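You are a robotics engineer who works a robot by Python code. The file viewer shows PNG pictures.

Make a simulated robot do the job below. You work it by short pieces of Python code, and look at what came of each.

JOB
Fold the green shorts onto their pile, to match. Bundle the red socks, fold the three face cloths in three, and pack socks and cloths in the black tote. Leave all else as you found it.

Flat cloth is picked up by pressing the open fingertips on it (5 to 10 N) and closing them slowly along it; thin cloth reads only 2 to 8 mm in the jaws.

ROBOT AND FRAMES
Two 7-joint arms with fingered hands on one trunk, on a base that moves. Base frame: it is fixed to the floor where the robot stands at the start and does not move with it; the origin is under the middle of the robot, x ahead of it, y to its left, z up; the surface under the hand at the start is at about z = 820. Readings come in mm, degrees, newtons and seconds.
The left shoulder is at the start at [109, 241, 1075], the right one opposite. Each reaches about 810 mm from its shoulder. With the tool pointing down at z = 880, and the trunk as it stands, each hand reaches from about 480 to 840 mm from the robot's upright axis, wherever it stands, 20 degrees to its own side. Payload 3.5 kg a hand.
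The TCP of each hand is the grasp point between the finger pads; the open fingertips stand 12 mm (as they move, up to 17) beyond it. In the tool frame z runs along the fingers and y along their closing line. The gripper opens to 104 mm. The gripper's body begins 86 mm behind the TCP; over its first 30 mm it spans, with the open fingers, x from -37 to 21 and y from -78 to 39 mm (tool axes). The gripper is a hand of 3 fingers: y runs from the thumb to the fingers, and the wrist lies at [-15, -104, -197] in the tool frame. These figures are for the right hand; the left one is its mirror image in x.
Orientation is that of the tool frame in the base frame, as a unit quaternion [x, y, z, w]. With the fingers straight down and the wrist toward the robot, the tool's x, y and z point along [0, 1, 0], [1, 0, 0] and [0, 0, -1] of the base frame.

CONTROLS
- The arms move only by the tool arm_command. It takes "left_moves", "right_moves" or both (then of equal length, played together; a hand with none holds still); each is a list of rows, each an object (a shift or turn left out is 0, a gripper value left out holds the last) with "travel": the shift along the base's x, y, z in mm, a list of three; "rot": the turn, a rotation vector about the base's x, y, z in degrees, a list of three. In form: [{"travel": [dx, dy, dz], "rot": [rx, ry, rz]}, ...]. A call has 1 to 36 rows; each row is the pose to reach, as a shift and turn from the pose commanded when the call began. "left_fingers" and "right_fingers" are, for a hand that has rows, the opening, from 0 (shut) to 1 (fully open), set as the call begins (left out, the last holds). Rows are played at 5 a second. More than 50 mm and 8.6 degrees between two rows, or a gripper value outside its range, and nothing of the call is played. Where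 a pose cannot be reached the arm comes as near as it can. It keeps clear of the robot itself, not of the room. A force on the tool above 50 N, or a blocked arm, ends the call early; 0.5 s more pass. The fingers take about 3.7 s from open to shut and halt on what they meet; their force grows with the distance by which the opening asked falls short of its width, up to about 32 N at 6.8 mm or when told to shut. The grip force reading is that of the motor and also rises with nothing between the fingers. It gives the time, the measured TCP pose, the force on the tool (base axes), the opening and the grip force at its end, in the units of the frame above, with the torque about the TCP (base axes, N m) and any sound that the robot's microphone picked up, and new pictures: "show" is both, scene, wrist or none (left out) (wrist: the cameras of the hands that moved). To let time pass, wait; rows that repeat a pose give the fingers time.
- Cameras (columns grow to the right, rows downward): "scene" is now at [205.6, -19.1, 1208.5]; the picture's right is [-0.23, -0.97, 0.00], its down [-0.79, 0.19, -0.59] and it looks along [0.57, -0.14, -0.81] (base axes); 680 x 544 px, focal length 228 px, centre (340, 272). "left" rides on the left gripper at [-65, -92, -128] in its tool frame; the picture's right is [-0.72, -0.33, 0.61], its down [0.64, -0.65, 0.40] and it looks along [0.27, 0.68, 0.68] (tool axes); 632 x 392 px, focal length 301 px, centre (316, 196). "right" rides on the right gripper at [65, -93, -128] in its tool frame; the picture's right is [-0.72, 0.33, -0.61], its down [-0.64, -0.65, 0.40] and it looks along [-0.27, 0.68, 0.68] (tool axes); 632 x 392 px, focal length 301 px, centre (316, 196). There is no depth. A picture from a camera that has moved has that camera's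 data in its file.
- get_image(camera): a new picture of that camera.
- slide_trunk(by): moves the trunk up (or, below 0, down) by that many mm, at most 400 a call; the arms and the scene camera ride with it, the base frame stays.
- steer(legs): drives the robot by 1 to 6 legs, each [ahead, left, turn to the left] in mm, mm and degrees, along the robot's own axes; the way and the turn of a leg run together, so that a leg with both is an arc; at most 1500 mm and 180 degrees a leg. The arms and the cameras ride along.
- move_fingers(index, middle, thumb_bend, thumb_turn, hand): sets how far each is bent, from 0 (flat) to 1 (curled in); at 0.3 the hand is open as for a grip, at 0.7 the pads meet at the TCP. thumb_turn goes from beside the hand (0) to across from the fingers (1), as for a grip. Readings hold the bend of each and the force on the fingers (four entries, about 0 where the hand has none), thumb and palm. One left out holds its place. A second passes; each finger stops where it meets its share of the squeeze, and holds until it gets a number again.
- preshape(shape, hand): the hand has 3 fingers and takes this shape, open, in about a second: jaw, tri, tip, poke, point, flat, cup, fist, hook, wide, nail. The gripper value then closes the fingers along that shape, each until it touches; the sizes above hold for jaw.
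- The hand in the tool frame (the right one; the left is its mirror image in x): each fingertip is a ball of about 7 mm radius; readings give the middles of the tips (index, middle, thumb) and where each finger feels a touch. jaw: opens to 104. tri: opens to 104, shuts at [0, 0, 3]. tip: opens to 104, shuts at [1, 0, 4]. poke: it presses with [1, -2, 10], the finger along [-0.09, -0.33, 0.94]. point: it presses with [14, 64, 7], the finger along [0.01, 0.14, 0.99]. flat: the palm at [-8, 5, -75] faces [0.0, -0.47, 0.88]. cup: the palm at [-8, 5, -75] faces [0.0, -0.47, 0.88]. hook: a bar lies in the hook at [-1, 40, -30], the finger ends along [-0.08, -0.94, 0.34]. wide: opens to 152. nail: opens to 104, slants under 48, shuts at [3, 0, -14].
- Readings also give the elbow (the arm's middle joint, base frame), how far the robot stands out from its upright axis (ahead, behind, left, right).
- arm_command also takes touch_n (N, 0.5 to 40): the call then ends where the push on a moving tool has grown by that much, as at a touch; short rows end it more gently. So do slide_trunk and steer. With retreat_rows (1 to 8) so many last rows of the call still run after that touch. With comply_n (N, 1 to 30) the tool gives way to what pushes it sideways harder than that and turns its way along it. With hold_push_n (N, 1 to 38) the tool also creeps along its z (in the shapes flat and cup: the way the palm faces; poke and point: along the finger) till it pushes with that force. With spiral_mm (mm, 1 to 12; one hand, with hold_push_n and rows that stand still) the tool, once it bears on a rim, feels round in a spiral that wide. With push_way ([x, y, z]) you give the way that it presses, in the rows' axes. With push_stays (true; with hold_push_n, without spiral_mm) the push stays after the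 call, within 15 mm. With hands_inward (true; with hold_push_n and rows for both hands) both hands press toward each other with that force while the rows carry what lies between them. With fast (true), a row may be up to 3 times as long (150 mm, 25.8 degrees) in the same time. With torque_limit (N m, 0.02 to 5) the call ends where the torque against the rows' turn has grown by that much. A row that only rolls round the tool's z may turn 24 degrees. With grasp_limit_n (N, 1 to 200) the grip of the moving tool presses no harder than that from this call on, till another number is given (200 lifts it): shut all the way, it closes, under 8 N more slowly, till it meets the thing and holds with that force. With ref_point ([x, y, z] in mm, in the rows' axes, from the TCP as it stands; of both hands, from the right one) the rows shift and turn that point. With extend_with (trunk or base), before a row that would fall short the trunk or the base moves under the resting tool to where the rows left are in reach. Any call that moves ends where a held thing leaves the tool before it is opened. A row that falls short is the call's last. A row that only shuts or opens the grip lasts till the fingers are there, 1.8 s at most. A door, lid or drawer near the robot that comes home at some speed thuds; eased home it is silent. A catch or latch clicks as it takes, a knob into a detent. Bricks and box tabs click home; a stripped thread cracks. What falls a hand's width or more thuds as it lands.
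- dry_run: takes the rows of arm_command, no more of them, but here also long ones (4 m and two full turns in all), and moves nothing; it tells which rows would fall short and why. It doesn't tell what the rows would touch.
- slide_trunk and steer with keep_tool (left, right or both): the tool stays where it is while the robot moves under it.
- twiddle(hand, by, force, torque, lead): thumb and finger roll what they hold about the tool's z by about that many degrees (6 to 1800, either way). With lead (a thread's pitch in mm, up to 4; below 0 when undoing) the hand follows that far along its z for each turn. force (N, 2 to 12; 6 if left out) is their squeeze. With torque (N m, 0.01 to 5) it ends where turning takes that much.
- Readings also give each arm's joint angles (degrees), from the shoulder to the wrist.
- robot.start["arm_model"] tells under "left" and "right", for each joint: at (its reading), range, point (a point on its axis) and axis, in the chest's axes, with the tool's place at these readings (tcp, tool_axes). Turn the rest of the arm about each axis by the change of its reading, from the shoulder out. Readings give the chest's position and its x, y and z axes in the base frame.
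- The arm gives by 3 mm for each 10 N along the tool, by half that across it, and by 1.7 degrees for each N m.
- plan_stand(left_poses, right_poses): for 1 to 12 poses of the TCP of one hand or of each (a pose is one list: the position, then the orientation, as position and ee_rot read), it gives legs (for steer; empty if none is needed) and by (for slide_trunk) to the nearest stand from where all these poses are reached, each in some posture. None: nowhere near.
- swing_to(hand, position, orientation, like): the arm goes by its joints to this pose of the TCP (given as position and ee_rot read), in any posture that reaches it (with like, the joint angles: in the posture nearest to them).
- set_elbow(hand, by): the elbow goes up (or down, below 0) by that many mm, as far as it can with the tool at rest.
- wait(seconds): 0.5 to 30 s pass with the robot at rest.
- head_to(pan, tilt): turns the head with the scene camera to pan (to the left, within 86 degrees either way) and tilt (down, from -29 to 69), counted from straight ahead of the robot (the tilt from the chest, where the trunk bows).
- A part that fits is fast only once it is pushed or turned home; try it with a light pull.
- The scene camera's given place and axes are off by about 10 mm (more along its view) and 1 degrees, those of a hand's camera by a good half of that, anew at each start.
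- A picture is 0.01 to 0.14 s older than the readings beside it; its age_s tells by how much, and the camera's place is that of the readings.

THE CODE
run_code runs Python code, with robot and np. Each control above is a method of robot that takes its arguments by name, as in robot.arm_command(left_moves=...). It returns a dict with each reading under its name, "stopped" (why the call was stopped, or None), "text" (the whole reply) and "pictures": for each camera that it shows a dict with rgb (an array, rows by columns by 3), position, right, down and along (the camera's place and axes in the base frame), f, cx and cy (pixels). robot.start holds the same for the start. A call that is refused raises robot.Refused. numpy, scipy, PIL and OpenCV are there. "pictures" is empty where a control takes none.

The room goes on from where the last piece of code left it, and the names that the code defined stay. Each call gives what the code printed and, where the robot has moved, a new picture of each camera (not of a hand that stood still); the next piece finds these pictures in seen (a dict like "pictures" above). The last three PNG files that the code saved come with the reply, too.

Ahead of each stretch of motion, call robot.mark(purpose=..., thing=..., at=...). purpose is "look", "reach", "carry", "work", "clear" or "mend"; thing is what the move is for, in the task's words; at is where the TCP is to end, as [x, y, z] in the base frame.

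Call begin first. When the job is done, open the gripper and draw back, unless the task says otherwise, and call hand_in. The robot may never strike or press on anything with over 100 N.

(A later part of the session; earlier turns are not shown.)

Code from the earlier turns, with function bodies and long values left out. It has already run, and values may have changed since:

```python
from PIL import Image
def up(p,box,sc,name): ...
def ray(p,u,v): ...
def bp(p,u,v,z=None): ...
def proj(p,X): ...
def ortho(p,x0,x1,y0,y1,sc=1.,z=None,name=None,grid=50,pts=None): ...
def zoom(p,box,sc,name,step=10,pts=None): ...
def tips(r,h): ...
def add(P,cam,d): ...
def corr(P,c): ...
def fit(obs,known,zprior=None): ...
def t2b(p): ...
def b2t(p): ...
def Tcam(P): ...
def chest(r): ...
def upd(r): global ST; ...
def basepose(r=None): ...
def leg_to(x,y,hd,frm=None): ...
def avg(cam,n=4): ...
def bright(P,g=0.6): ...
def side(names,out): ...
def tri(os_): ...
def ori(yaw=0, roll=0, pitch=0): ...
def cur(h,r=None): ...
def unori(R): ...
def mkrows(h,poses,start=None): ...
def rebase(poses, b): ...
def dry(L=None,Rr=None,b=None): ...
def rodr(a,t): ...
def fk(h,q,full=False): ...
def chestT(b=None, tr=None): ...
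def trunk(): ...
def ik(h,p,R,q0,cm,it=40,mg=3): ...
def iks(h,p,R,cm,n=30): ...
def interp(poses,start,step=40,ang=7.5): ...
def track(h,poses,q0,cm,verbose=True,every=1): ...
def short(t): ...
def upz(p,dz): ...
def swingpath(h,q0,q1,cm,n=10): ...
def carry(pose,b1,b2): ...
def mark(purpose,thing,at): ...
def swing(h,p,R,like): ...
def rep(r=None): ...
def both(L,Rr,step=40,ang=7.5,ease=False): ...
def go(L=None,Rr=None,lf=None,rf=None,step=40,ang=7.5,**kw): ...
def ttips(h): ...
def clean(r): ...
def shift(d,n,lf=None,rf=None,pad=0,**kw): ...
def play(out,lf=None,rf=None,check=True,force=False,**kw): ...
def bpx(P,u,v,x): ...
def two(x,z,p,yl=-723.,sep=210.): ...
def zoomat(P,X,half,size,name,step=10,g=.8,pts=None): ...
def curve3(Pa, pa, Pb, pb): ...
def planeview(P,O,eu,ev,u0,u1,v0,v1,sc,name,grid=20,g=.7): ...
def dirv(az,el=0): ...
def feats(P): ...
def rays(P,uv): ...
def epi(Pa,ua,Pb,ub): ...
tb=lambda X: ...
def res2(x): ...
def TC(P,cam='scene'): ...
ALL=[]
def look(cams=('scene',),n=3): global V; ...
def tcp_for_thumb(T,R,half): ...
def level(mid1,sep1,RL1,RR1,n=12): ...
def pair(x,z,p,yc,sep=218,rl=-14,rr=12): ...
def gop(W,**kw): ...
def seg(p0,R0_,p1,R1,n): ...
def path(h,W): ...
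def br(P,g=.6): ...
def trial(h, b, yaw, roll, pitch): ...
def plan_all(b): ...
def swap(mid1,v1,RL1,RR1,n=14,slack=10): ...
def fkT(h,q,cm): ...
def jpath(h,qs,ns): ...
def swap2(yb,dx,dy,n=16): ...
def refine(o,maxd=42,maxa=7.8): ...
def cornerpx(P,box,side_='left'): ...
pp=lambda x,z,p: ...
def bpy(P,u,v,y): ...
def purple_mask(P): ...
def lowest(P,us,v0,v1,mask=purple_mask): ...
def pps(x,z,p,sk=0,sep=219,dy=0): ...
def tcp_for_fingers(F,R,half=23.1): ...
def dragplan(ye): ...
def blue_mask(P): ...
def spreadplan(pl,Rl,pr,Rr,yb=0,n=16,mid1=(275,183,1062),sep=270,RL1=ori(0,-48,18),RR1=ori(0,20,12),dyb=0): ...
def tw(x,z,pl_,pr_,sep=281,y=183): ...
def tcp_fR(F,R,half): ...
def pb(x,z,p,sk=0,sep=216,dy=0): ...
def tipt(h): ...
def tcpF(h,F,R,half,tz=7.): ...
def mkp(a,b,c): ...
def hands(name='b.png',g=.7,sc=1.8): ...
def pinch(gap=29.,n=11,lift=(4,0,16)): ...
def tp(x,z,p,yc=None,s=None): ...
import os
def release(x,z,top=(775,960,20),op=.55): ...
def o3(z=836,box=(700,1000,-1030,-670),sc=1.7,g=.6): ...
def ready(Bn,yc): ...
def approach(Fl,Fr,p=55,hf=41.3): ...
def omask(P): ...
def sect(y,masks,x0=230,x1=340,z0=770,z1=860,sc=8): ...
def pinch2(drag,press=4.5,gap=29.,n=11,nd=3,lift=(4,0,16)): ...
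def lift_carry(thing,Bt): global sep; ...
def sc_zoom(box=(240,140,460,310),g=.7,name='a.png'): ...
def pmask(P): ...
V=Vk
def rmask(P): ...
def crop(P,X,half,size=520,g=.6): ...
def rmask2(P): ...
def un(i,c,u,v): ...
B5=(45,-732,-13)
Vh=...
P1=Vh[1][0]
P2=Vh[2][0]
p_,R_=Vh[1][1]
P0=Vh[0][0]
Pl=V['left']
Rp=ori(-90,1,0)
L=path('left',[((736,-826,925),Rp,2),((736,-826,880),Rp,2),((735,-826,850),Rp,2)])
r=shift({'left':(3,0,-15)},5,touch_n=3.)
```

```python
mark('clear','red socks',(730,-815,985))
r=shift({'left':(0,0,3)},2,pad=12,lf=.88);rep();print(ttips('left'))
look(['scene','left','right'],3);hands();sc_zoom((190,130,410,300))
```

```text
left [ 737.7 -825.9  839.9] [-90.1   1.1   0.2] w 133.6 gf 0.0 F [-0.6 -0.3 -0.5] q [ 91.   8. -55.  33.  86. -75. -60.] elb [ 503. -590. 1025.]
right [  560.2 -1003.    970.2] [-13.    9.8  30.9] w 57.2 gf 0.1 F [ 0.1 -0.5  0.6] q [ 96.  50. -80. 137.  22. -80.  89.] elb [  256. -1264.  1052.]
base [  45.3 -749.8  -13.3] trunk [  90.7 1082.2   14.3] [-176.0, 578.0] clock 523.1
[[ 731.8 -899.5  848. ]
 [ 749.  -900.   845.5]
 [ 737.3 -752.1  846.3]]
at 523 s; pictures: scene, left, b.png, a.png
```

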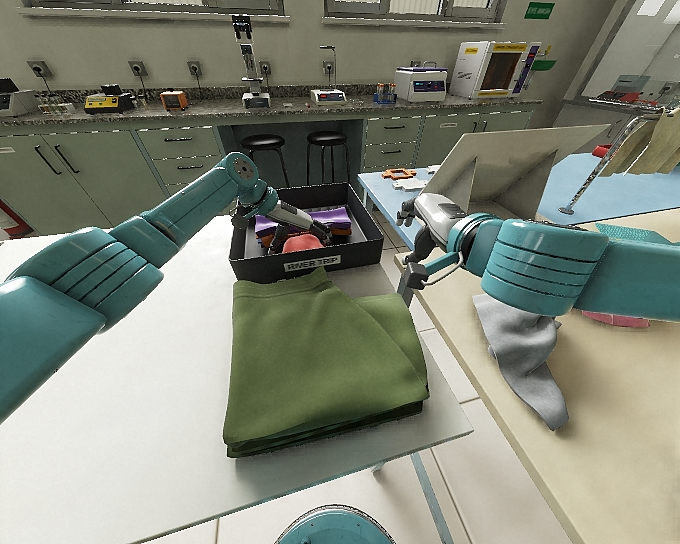

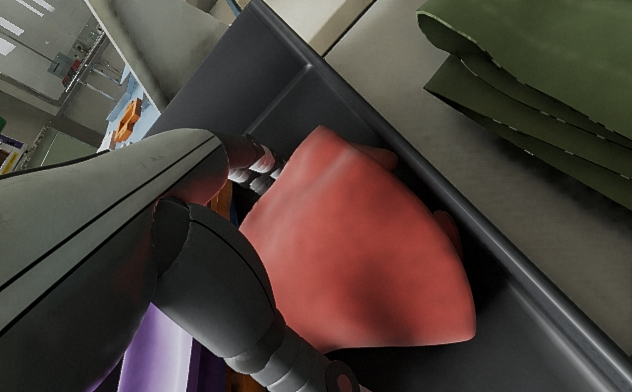

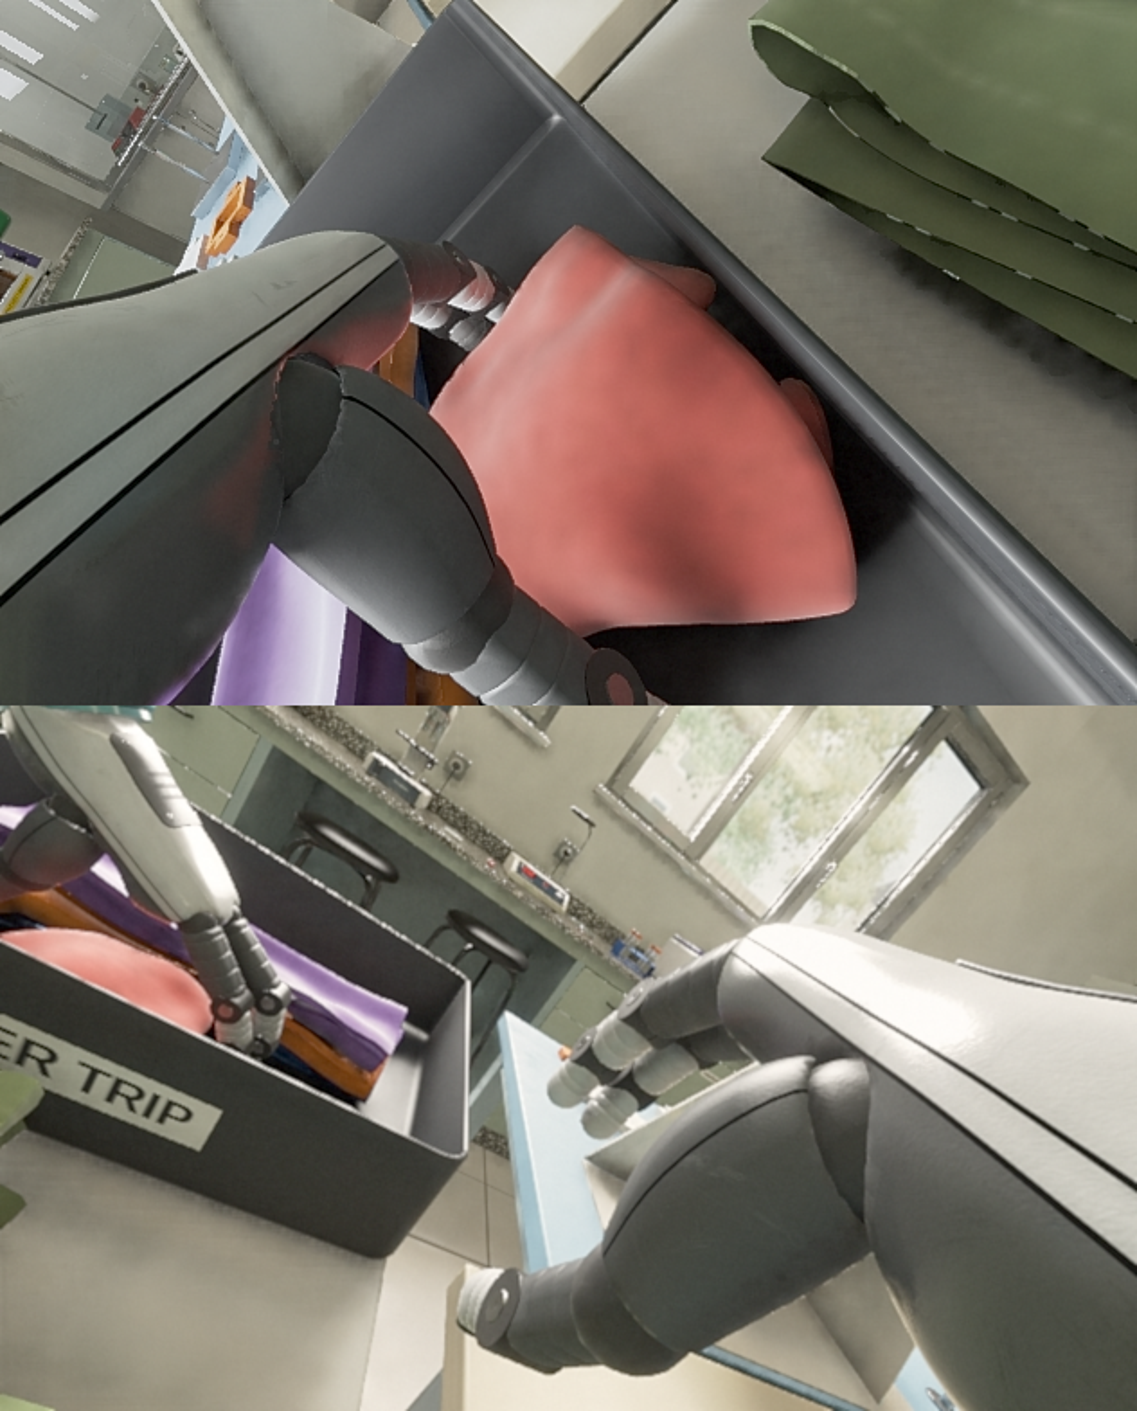

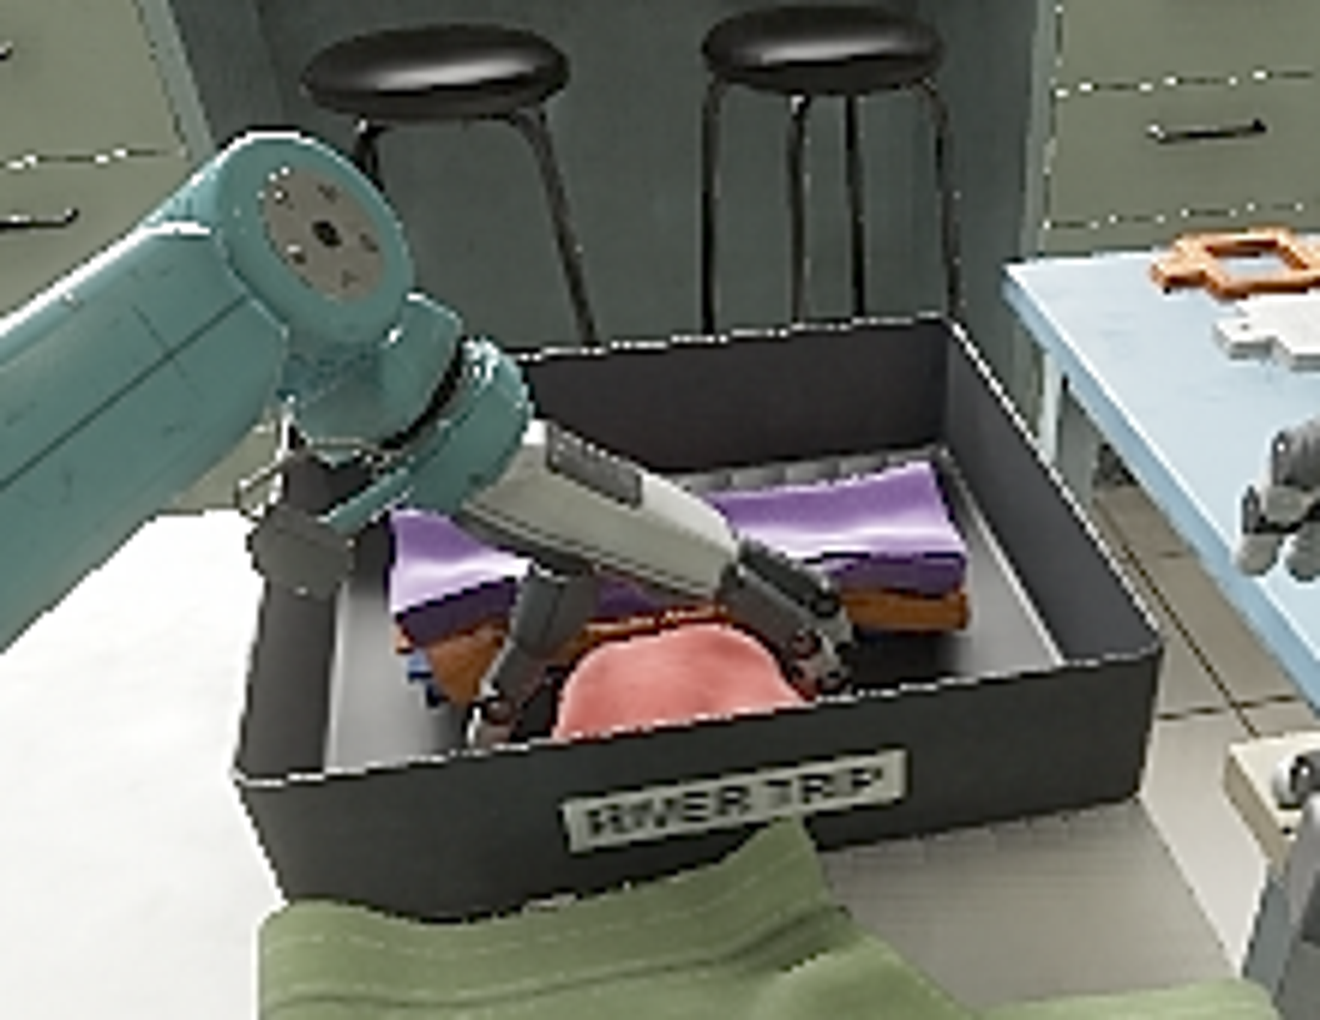

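```python
L=path('left',[((736,-826,870),ori(-90,1,0),2),((732,-822,930),ori(-90,1,0),2),((712,-770,995),ori(-85,3,0),3)])
mark('clear','red socks',(712,-770,995))
r=play({'left':L});rep()
look(['scene','left','right'],4);hands(g=.6);sc_zoom((190,130,410,300));o3(z=850,box=(640,1000,-1030,-660),sc=1.6)
```

```text
left [ 712.2 -769.6  994.7] [-84.8   2.7  -0.1] w 133.6 gf 0.1 F [-0.  -0.2 -1.2] q [ 99.  23. -52.  61.  88. -88. -37.] elb [ 510. -511. 1070.]
right [  560.4 -1003.4   969.8] [-13.    9.8  30.9] w 57.2 gf 0.1 F [ 0.1 -0.6  1.2] q [ 96.  50. -80. 137.  22. -80.  89.] elb [  256. -1264.  1052.]
base [  45.3 -749.9  -13.3] trunk [  90.5 1083.    14.3] [-176.0, 578.0] clock 525.0
at 525 s; pictures: scene, left, b.png, a.png, c.png
```

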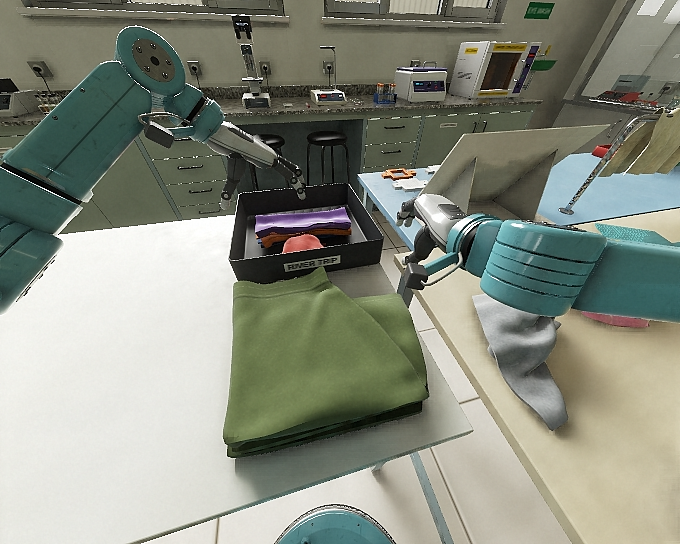

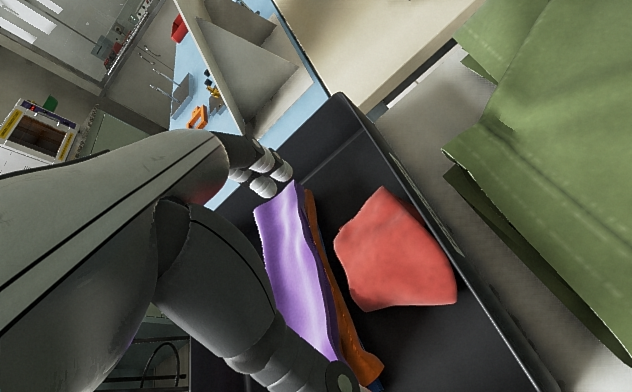

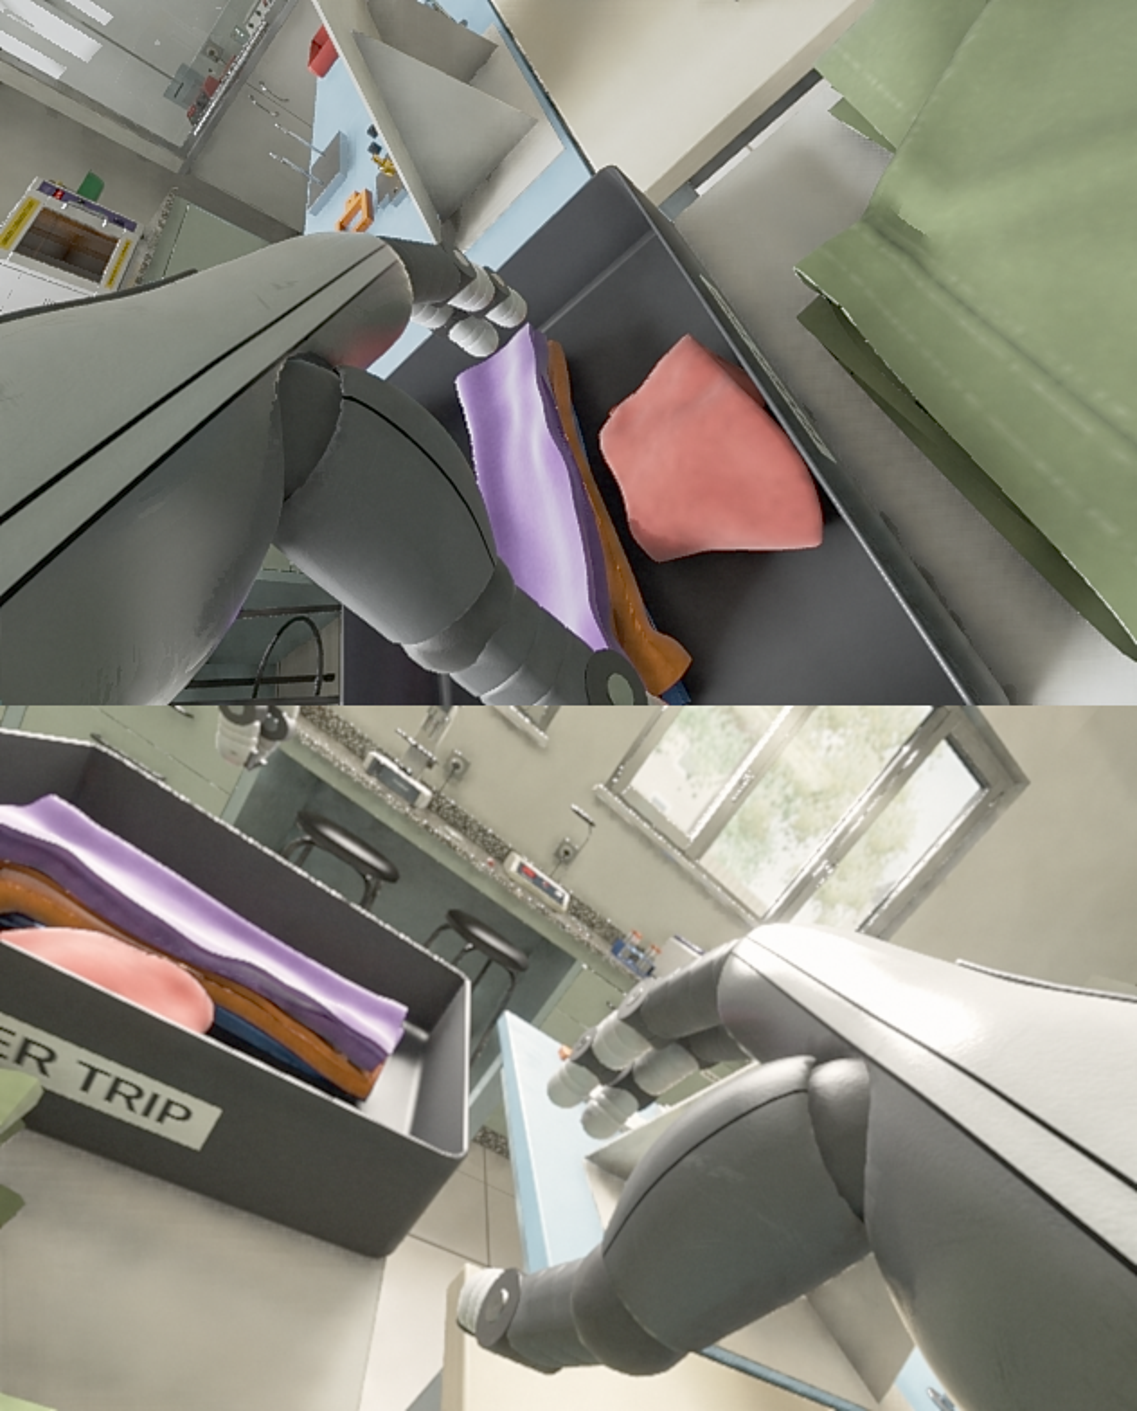

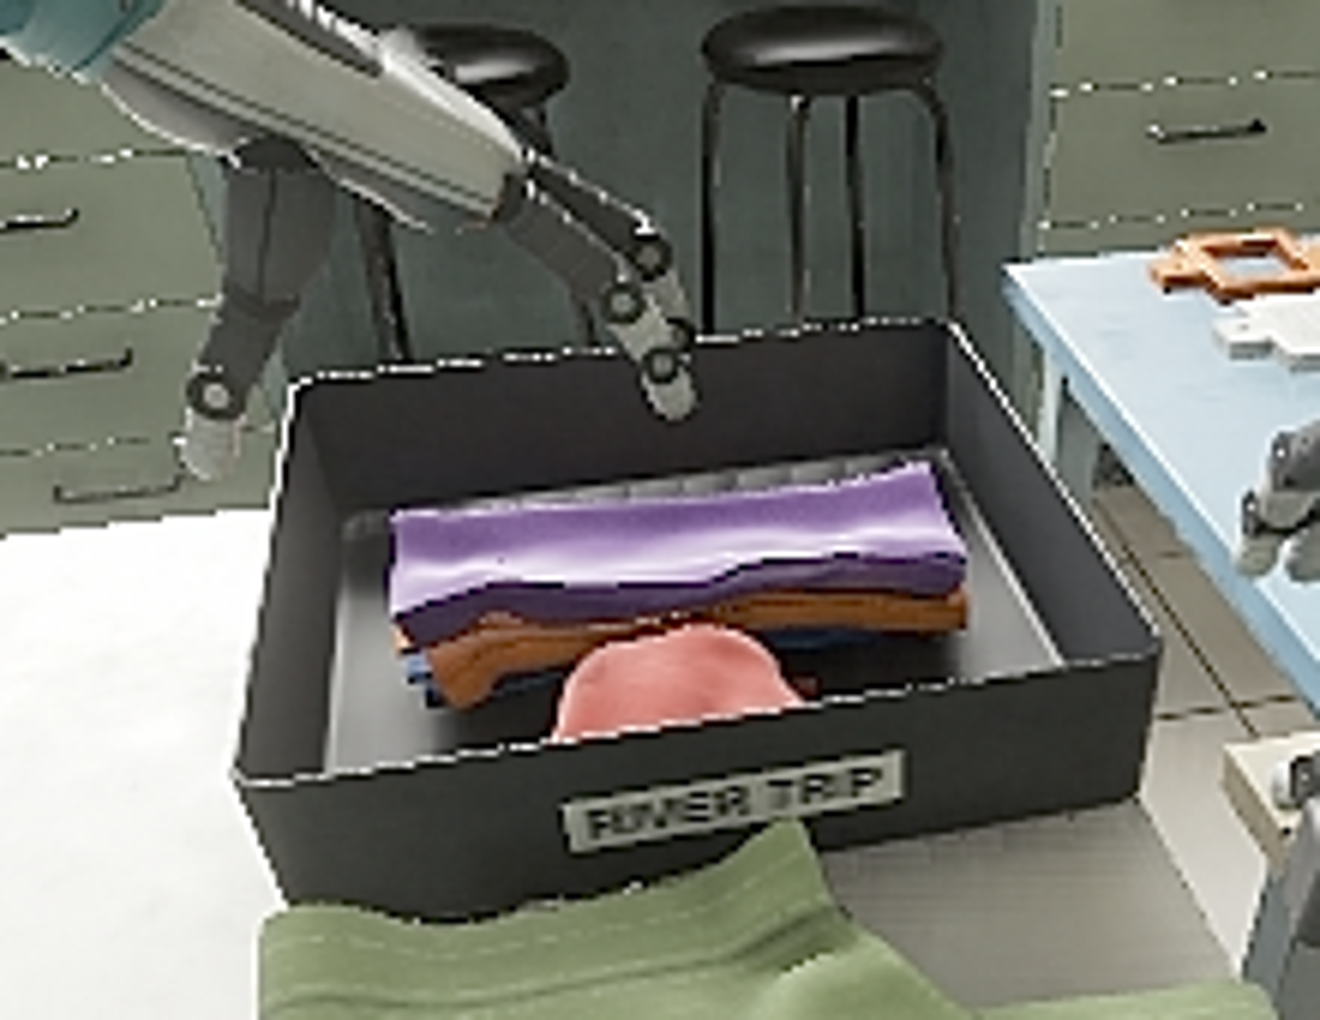

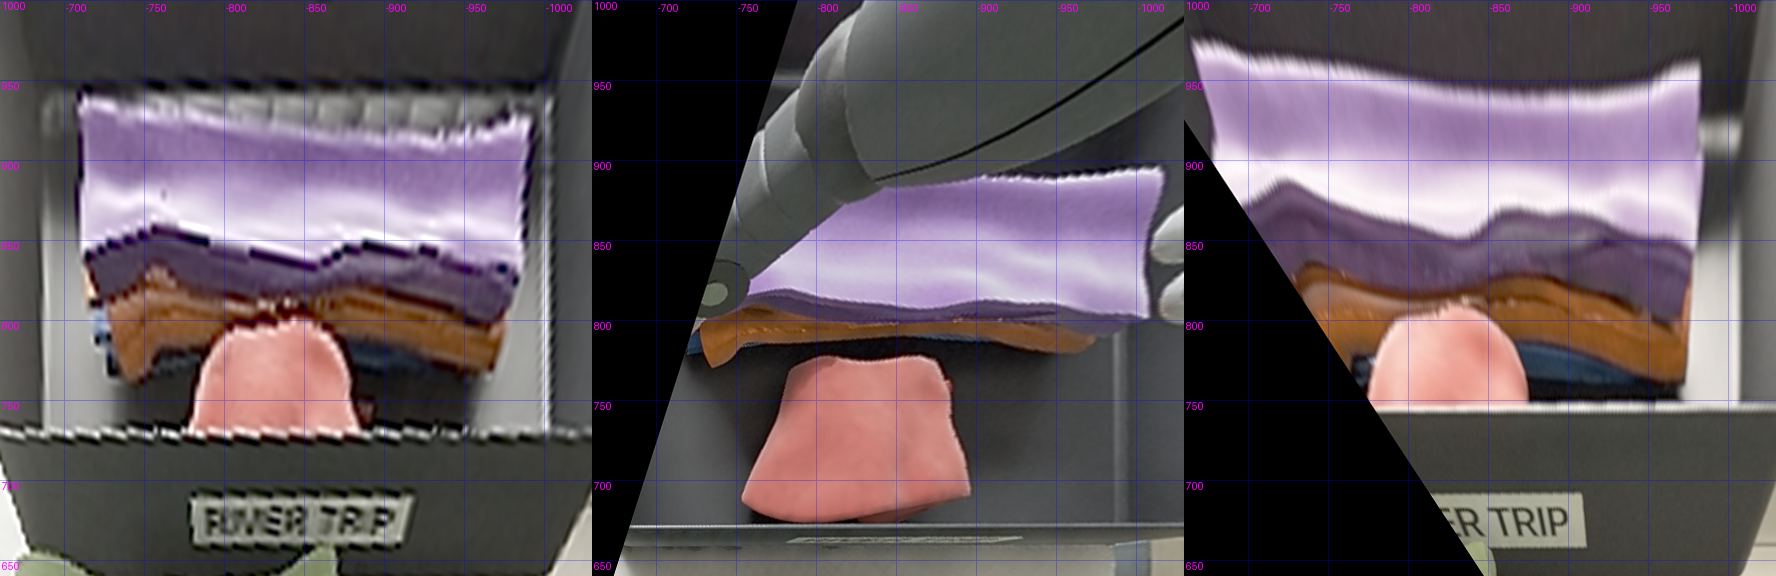

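```python
old=[v for t,v in ALL if abs(t-414.1)<.6][-1]['scene']
ims=[]
for P_ in (old,V['scene']):
    ortho(bright(P_,.8),250,1020,-1420,-600,1.05,z=850,name='t.png');ims.append(np.array(Image.open('t.png')))
os.remove('t.png')
Image.fromarray(np.hstack(ims)).save('c.png')
S=V['scene'];print('near rim corners now',bp(S,229.3,259.3,901),bp(S,383,237.5,901))
print('top of stack',tri([(S,(346,207.3)),(V['left'],(254,210))]))
```

```text
near rim corners now [ 670.4 -675.   901. ] [  668.4 -1015.5   901. ]
top of stack (array([ 861.9, -977.8,  882.5]), [0.3331663535031704, 0.6683115972021759])
at 525 s; pictures: c.png
```

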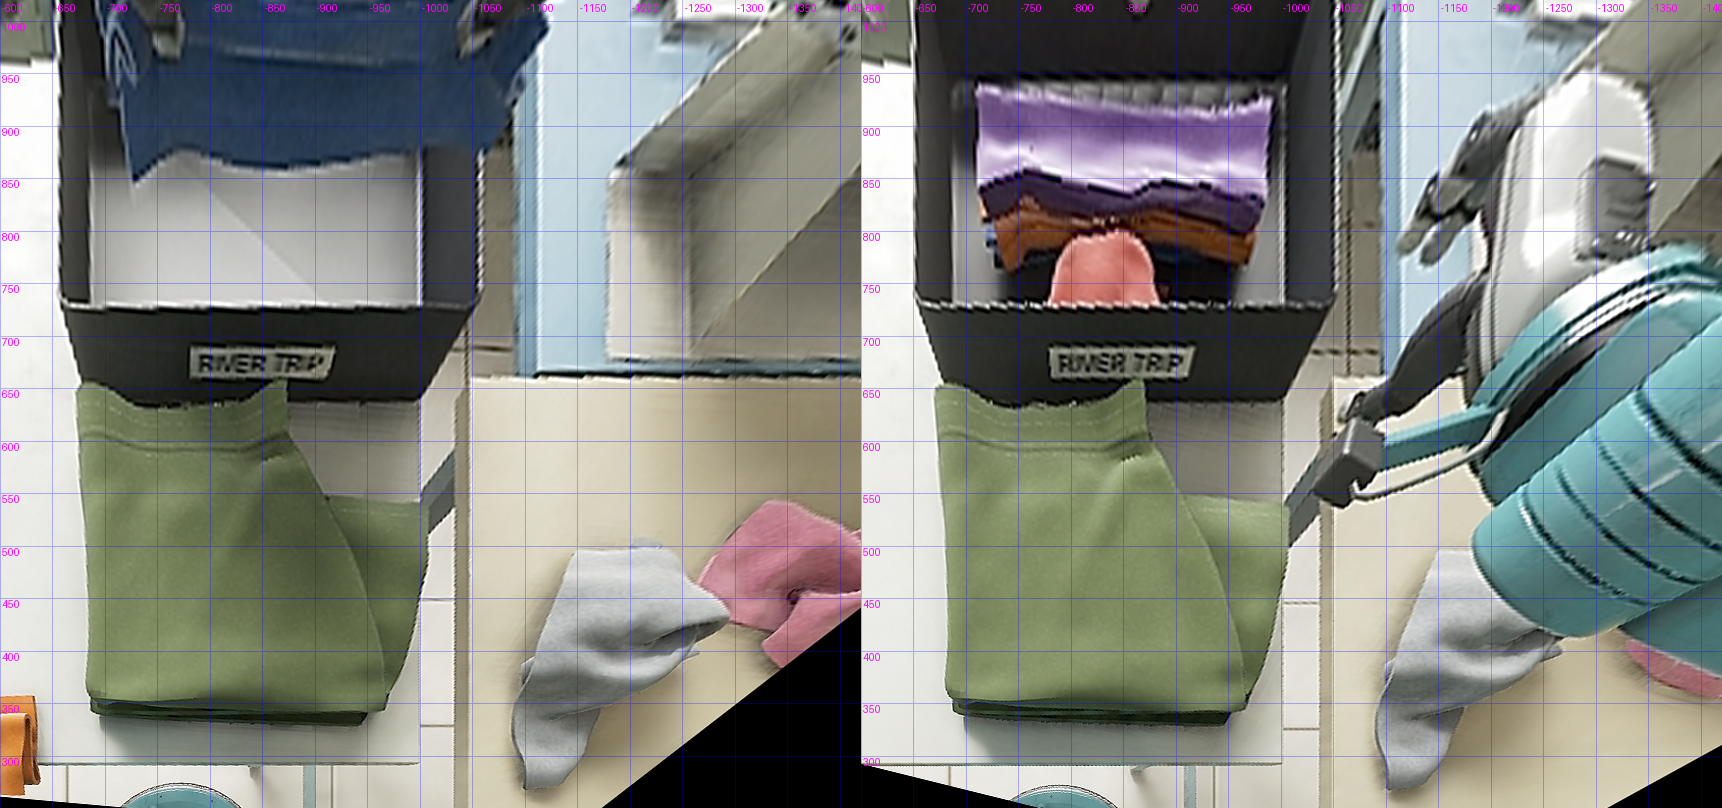

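```python
mark('clear','black tote',(440,-705,995))
r=upd(robot.steer(legs=[[-280,0,0]]));print(clean(r));rep()
look(['scene','left','right'],4);hands(g=.7);sc_zoom((200,140,420,310))
```

```text
[]
left [ 441.2 -705.3  995.2] [-84.9   2.7  -0.1] w 133.6 gf 0.0 F [-0.6 -0.4 -0.1] q [ 99.  23. -52.  61.  88. -88. -37.] elb [ 239. -447. 1071.]
right [ 289.4 -939.   970.6] [-13.    9.9  31.1] w 57.2 gf 0.0 F [-0.1 -0.5  0.8] q [ 96.  50. -80. 137.  22. -80.  89.] elb [  -15. -1200.  1053.]
base [-221.7 -682.1  -13.1] trunk [  87.3 1083.2   14.2] [-177.0, 577.0] clock 527.2
at 527 s; pictures: scene, right, left, b.png, a.png
```

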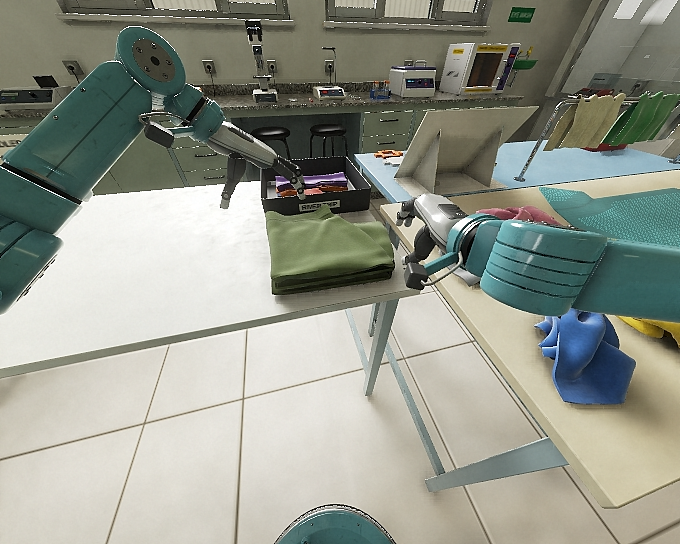

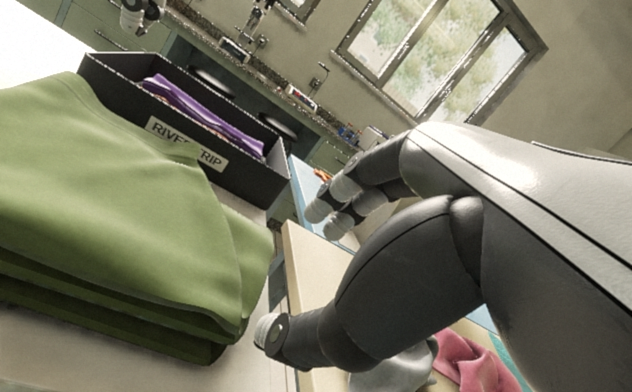

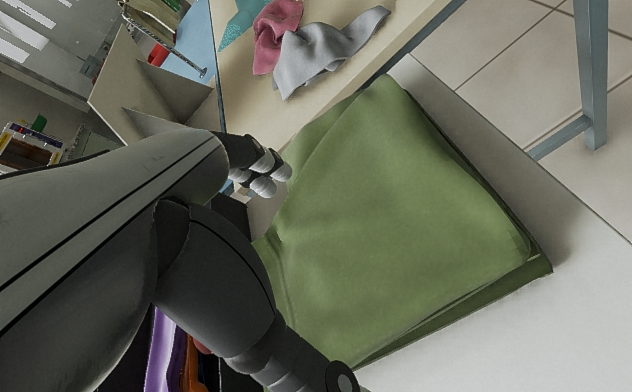

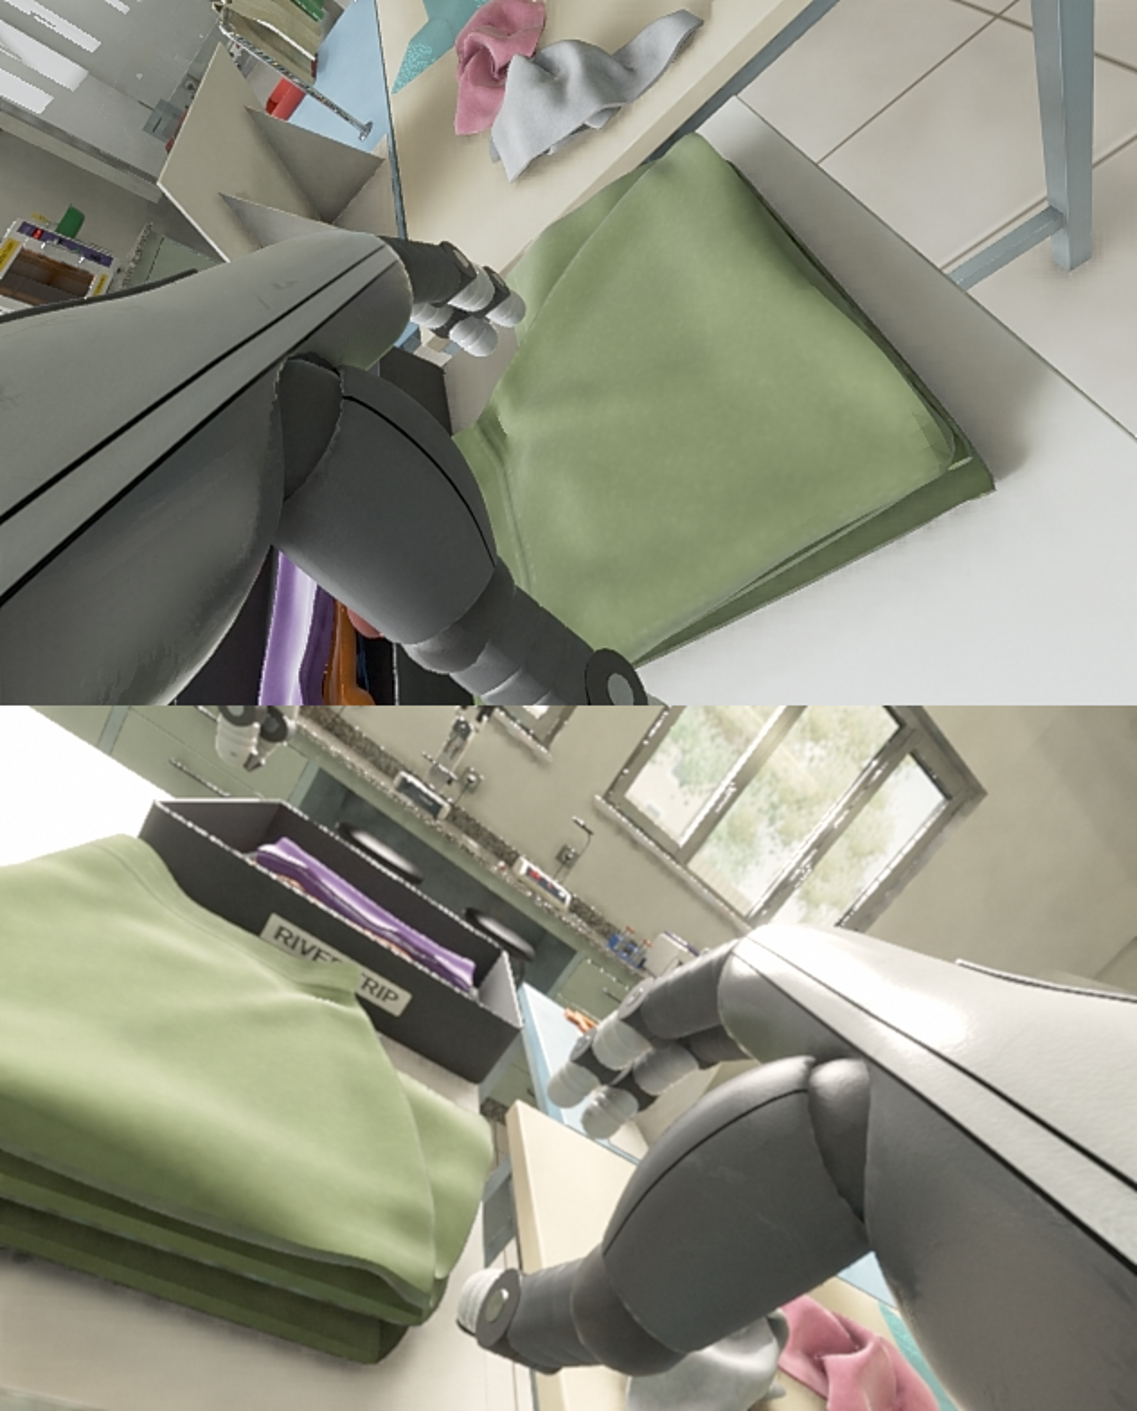

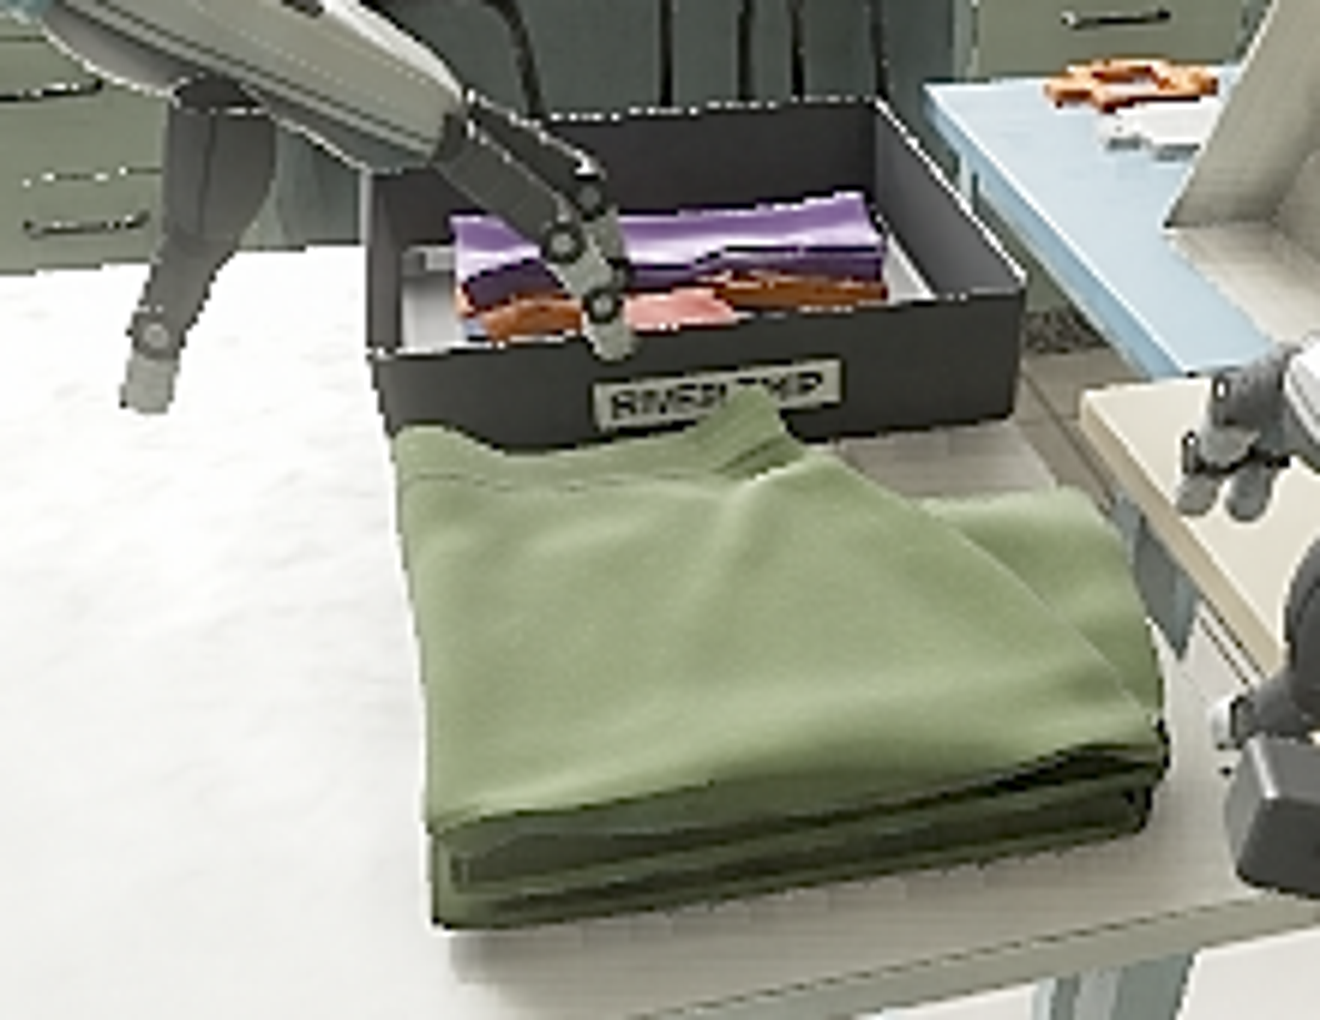

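Request:
hand_in()

```text
Handed in.
```

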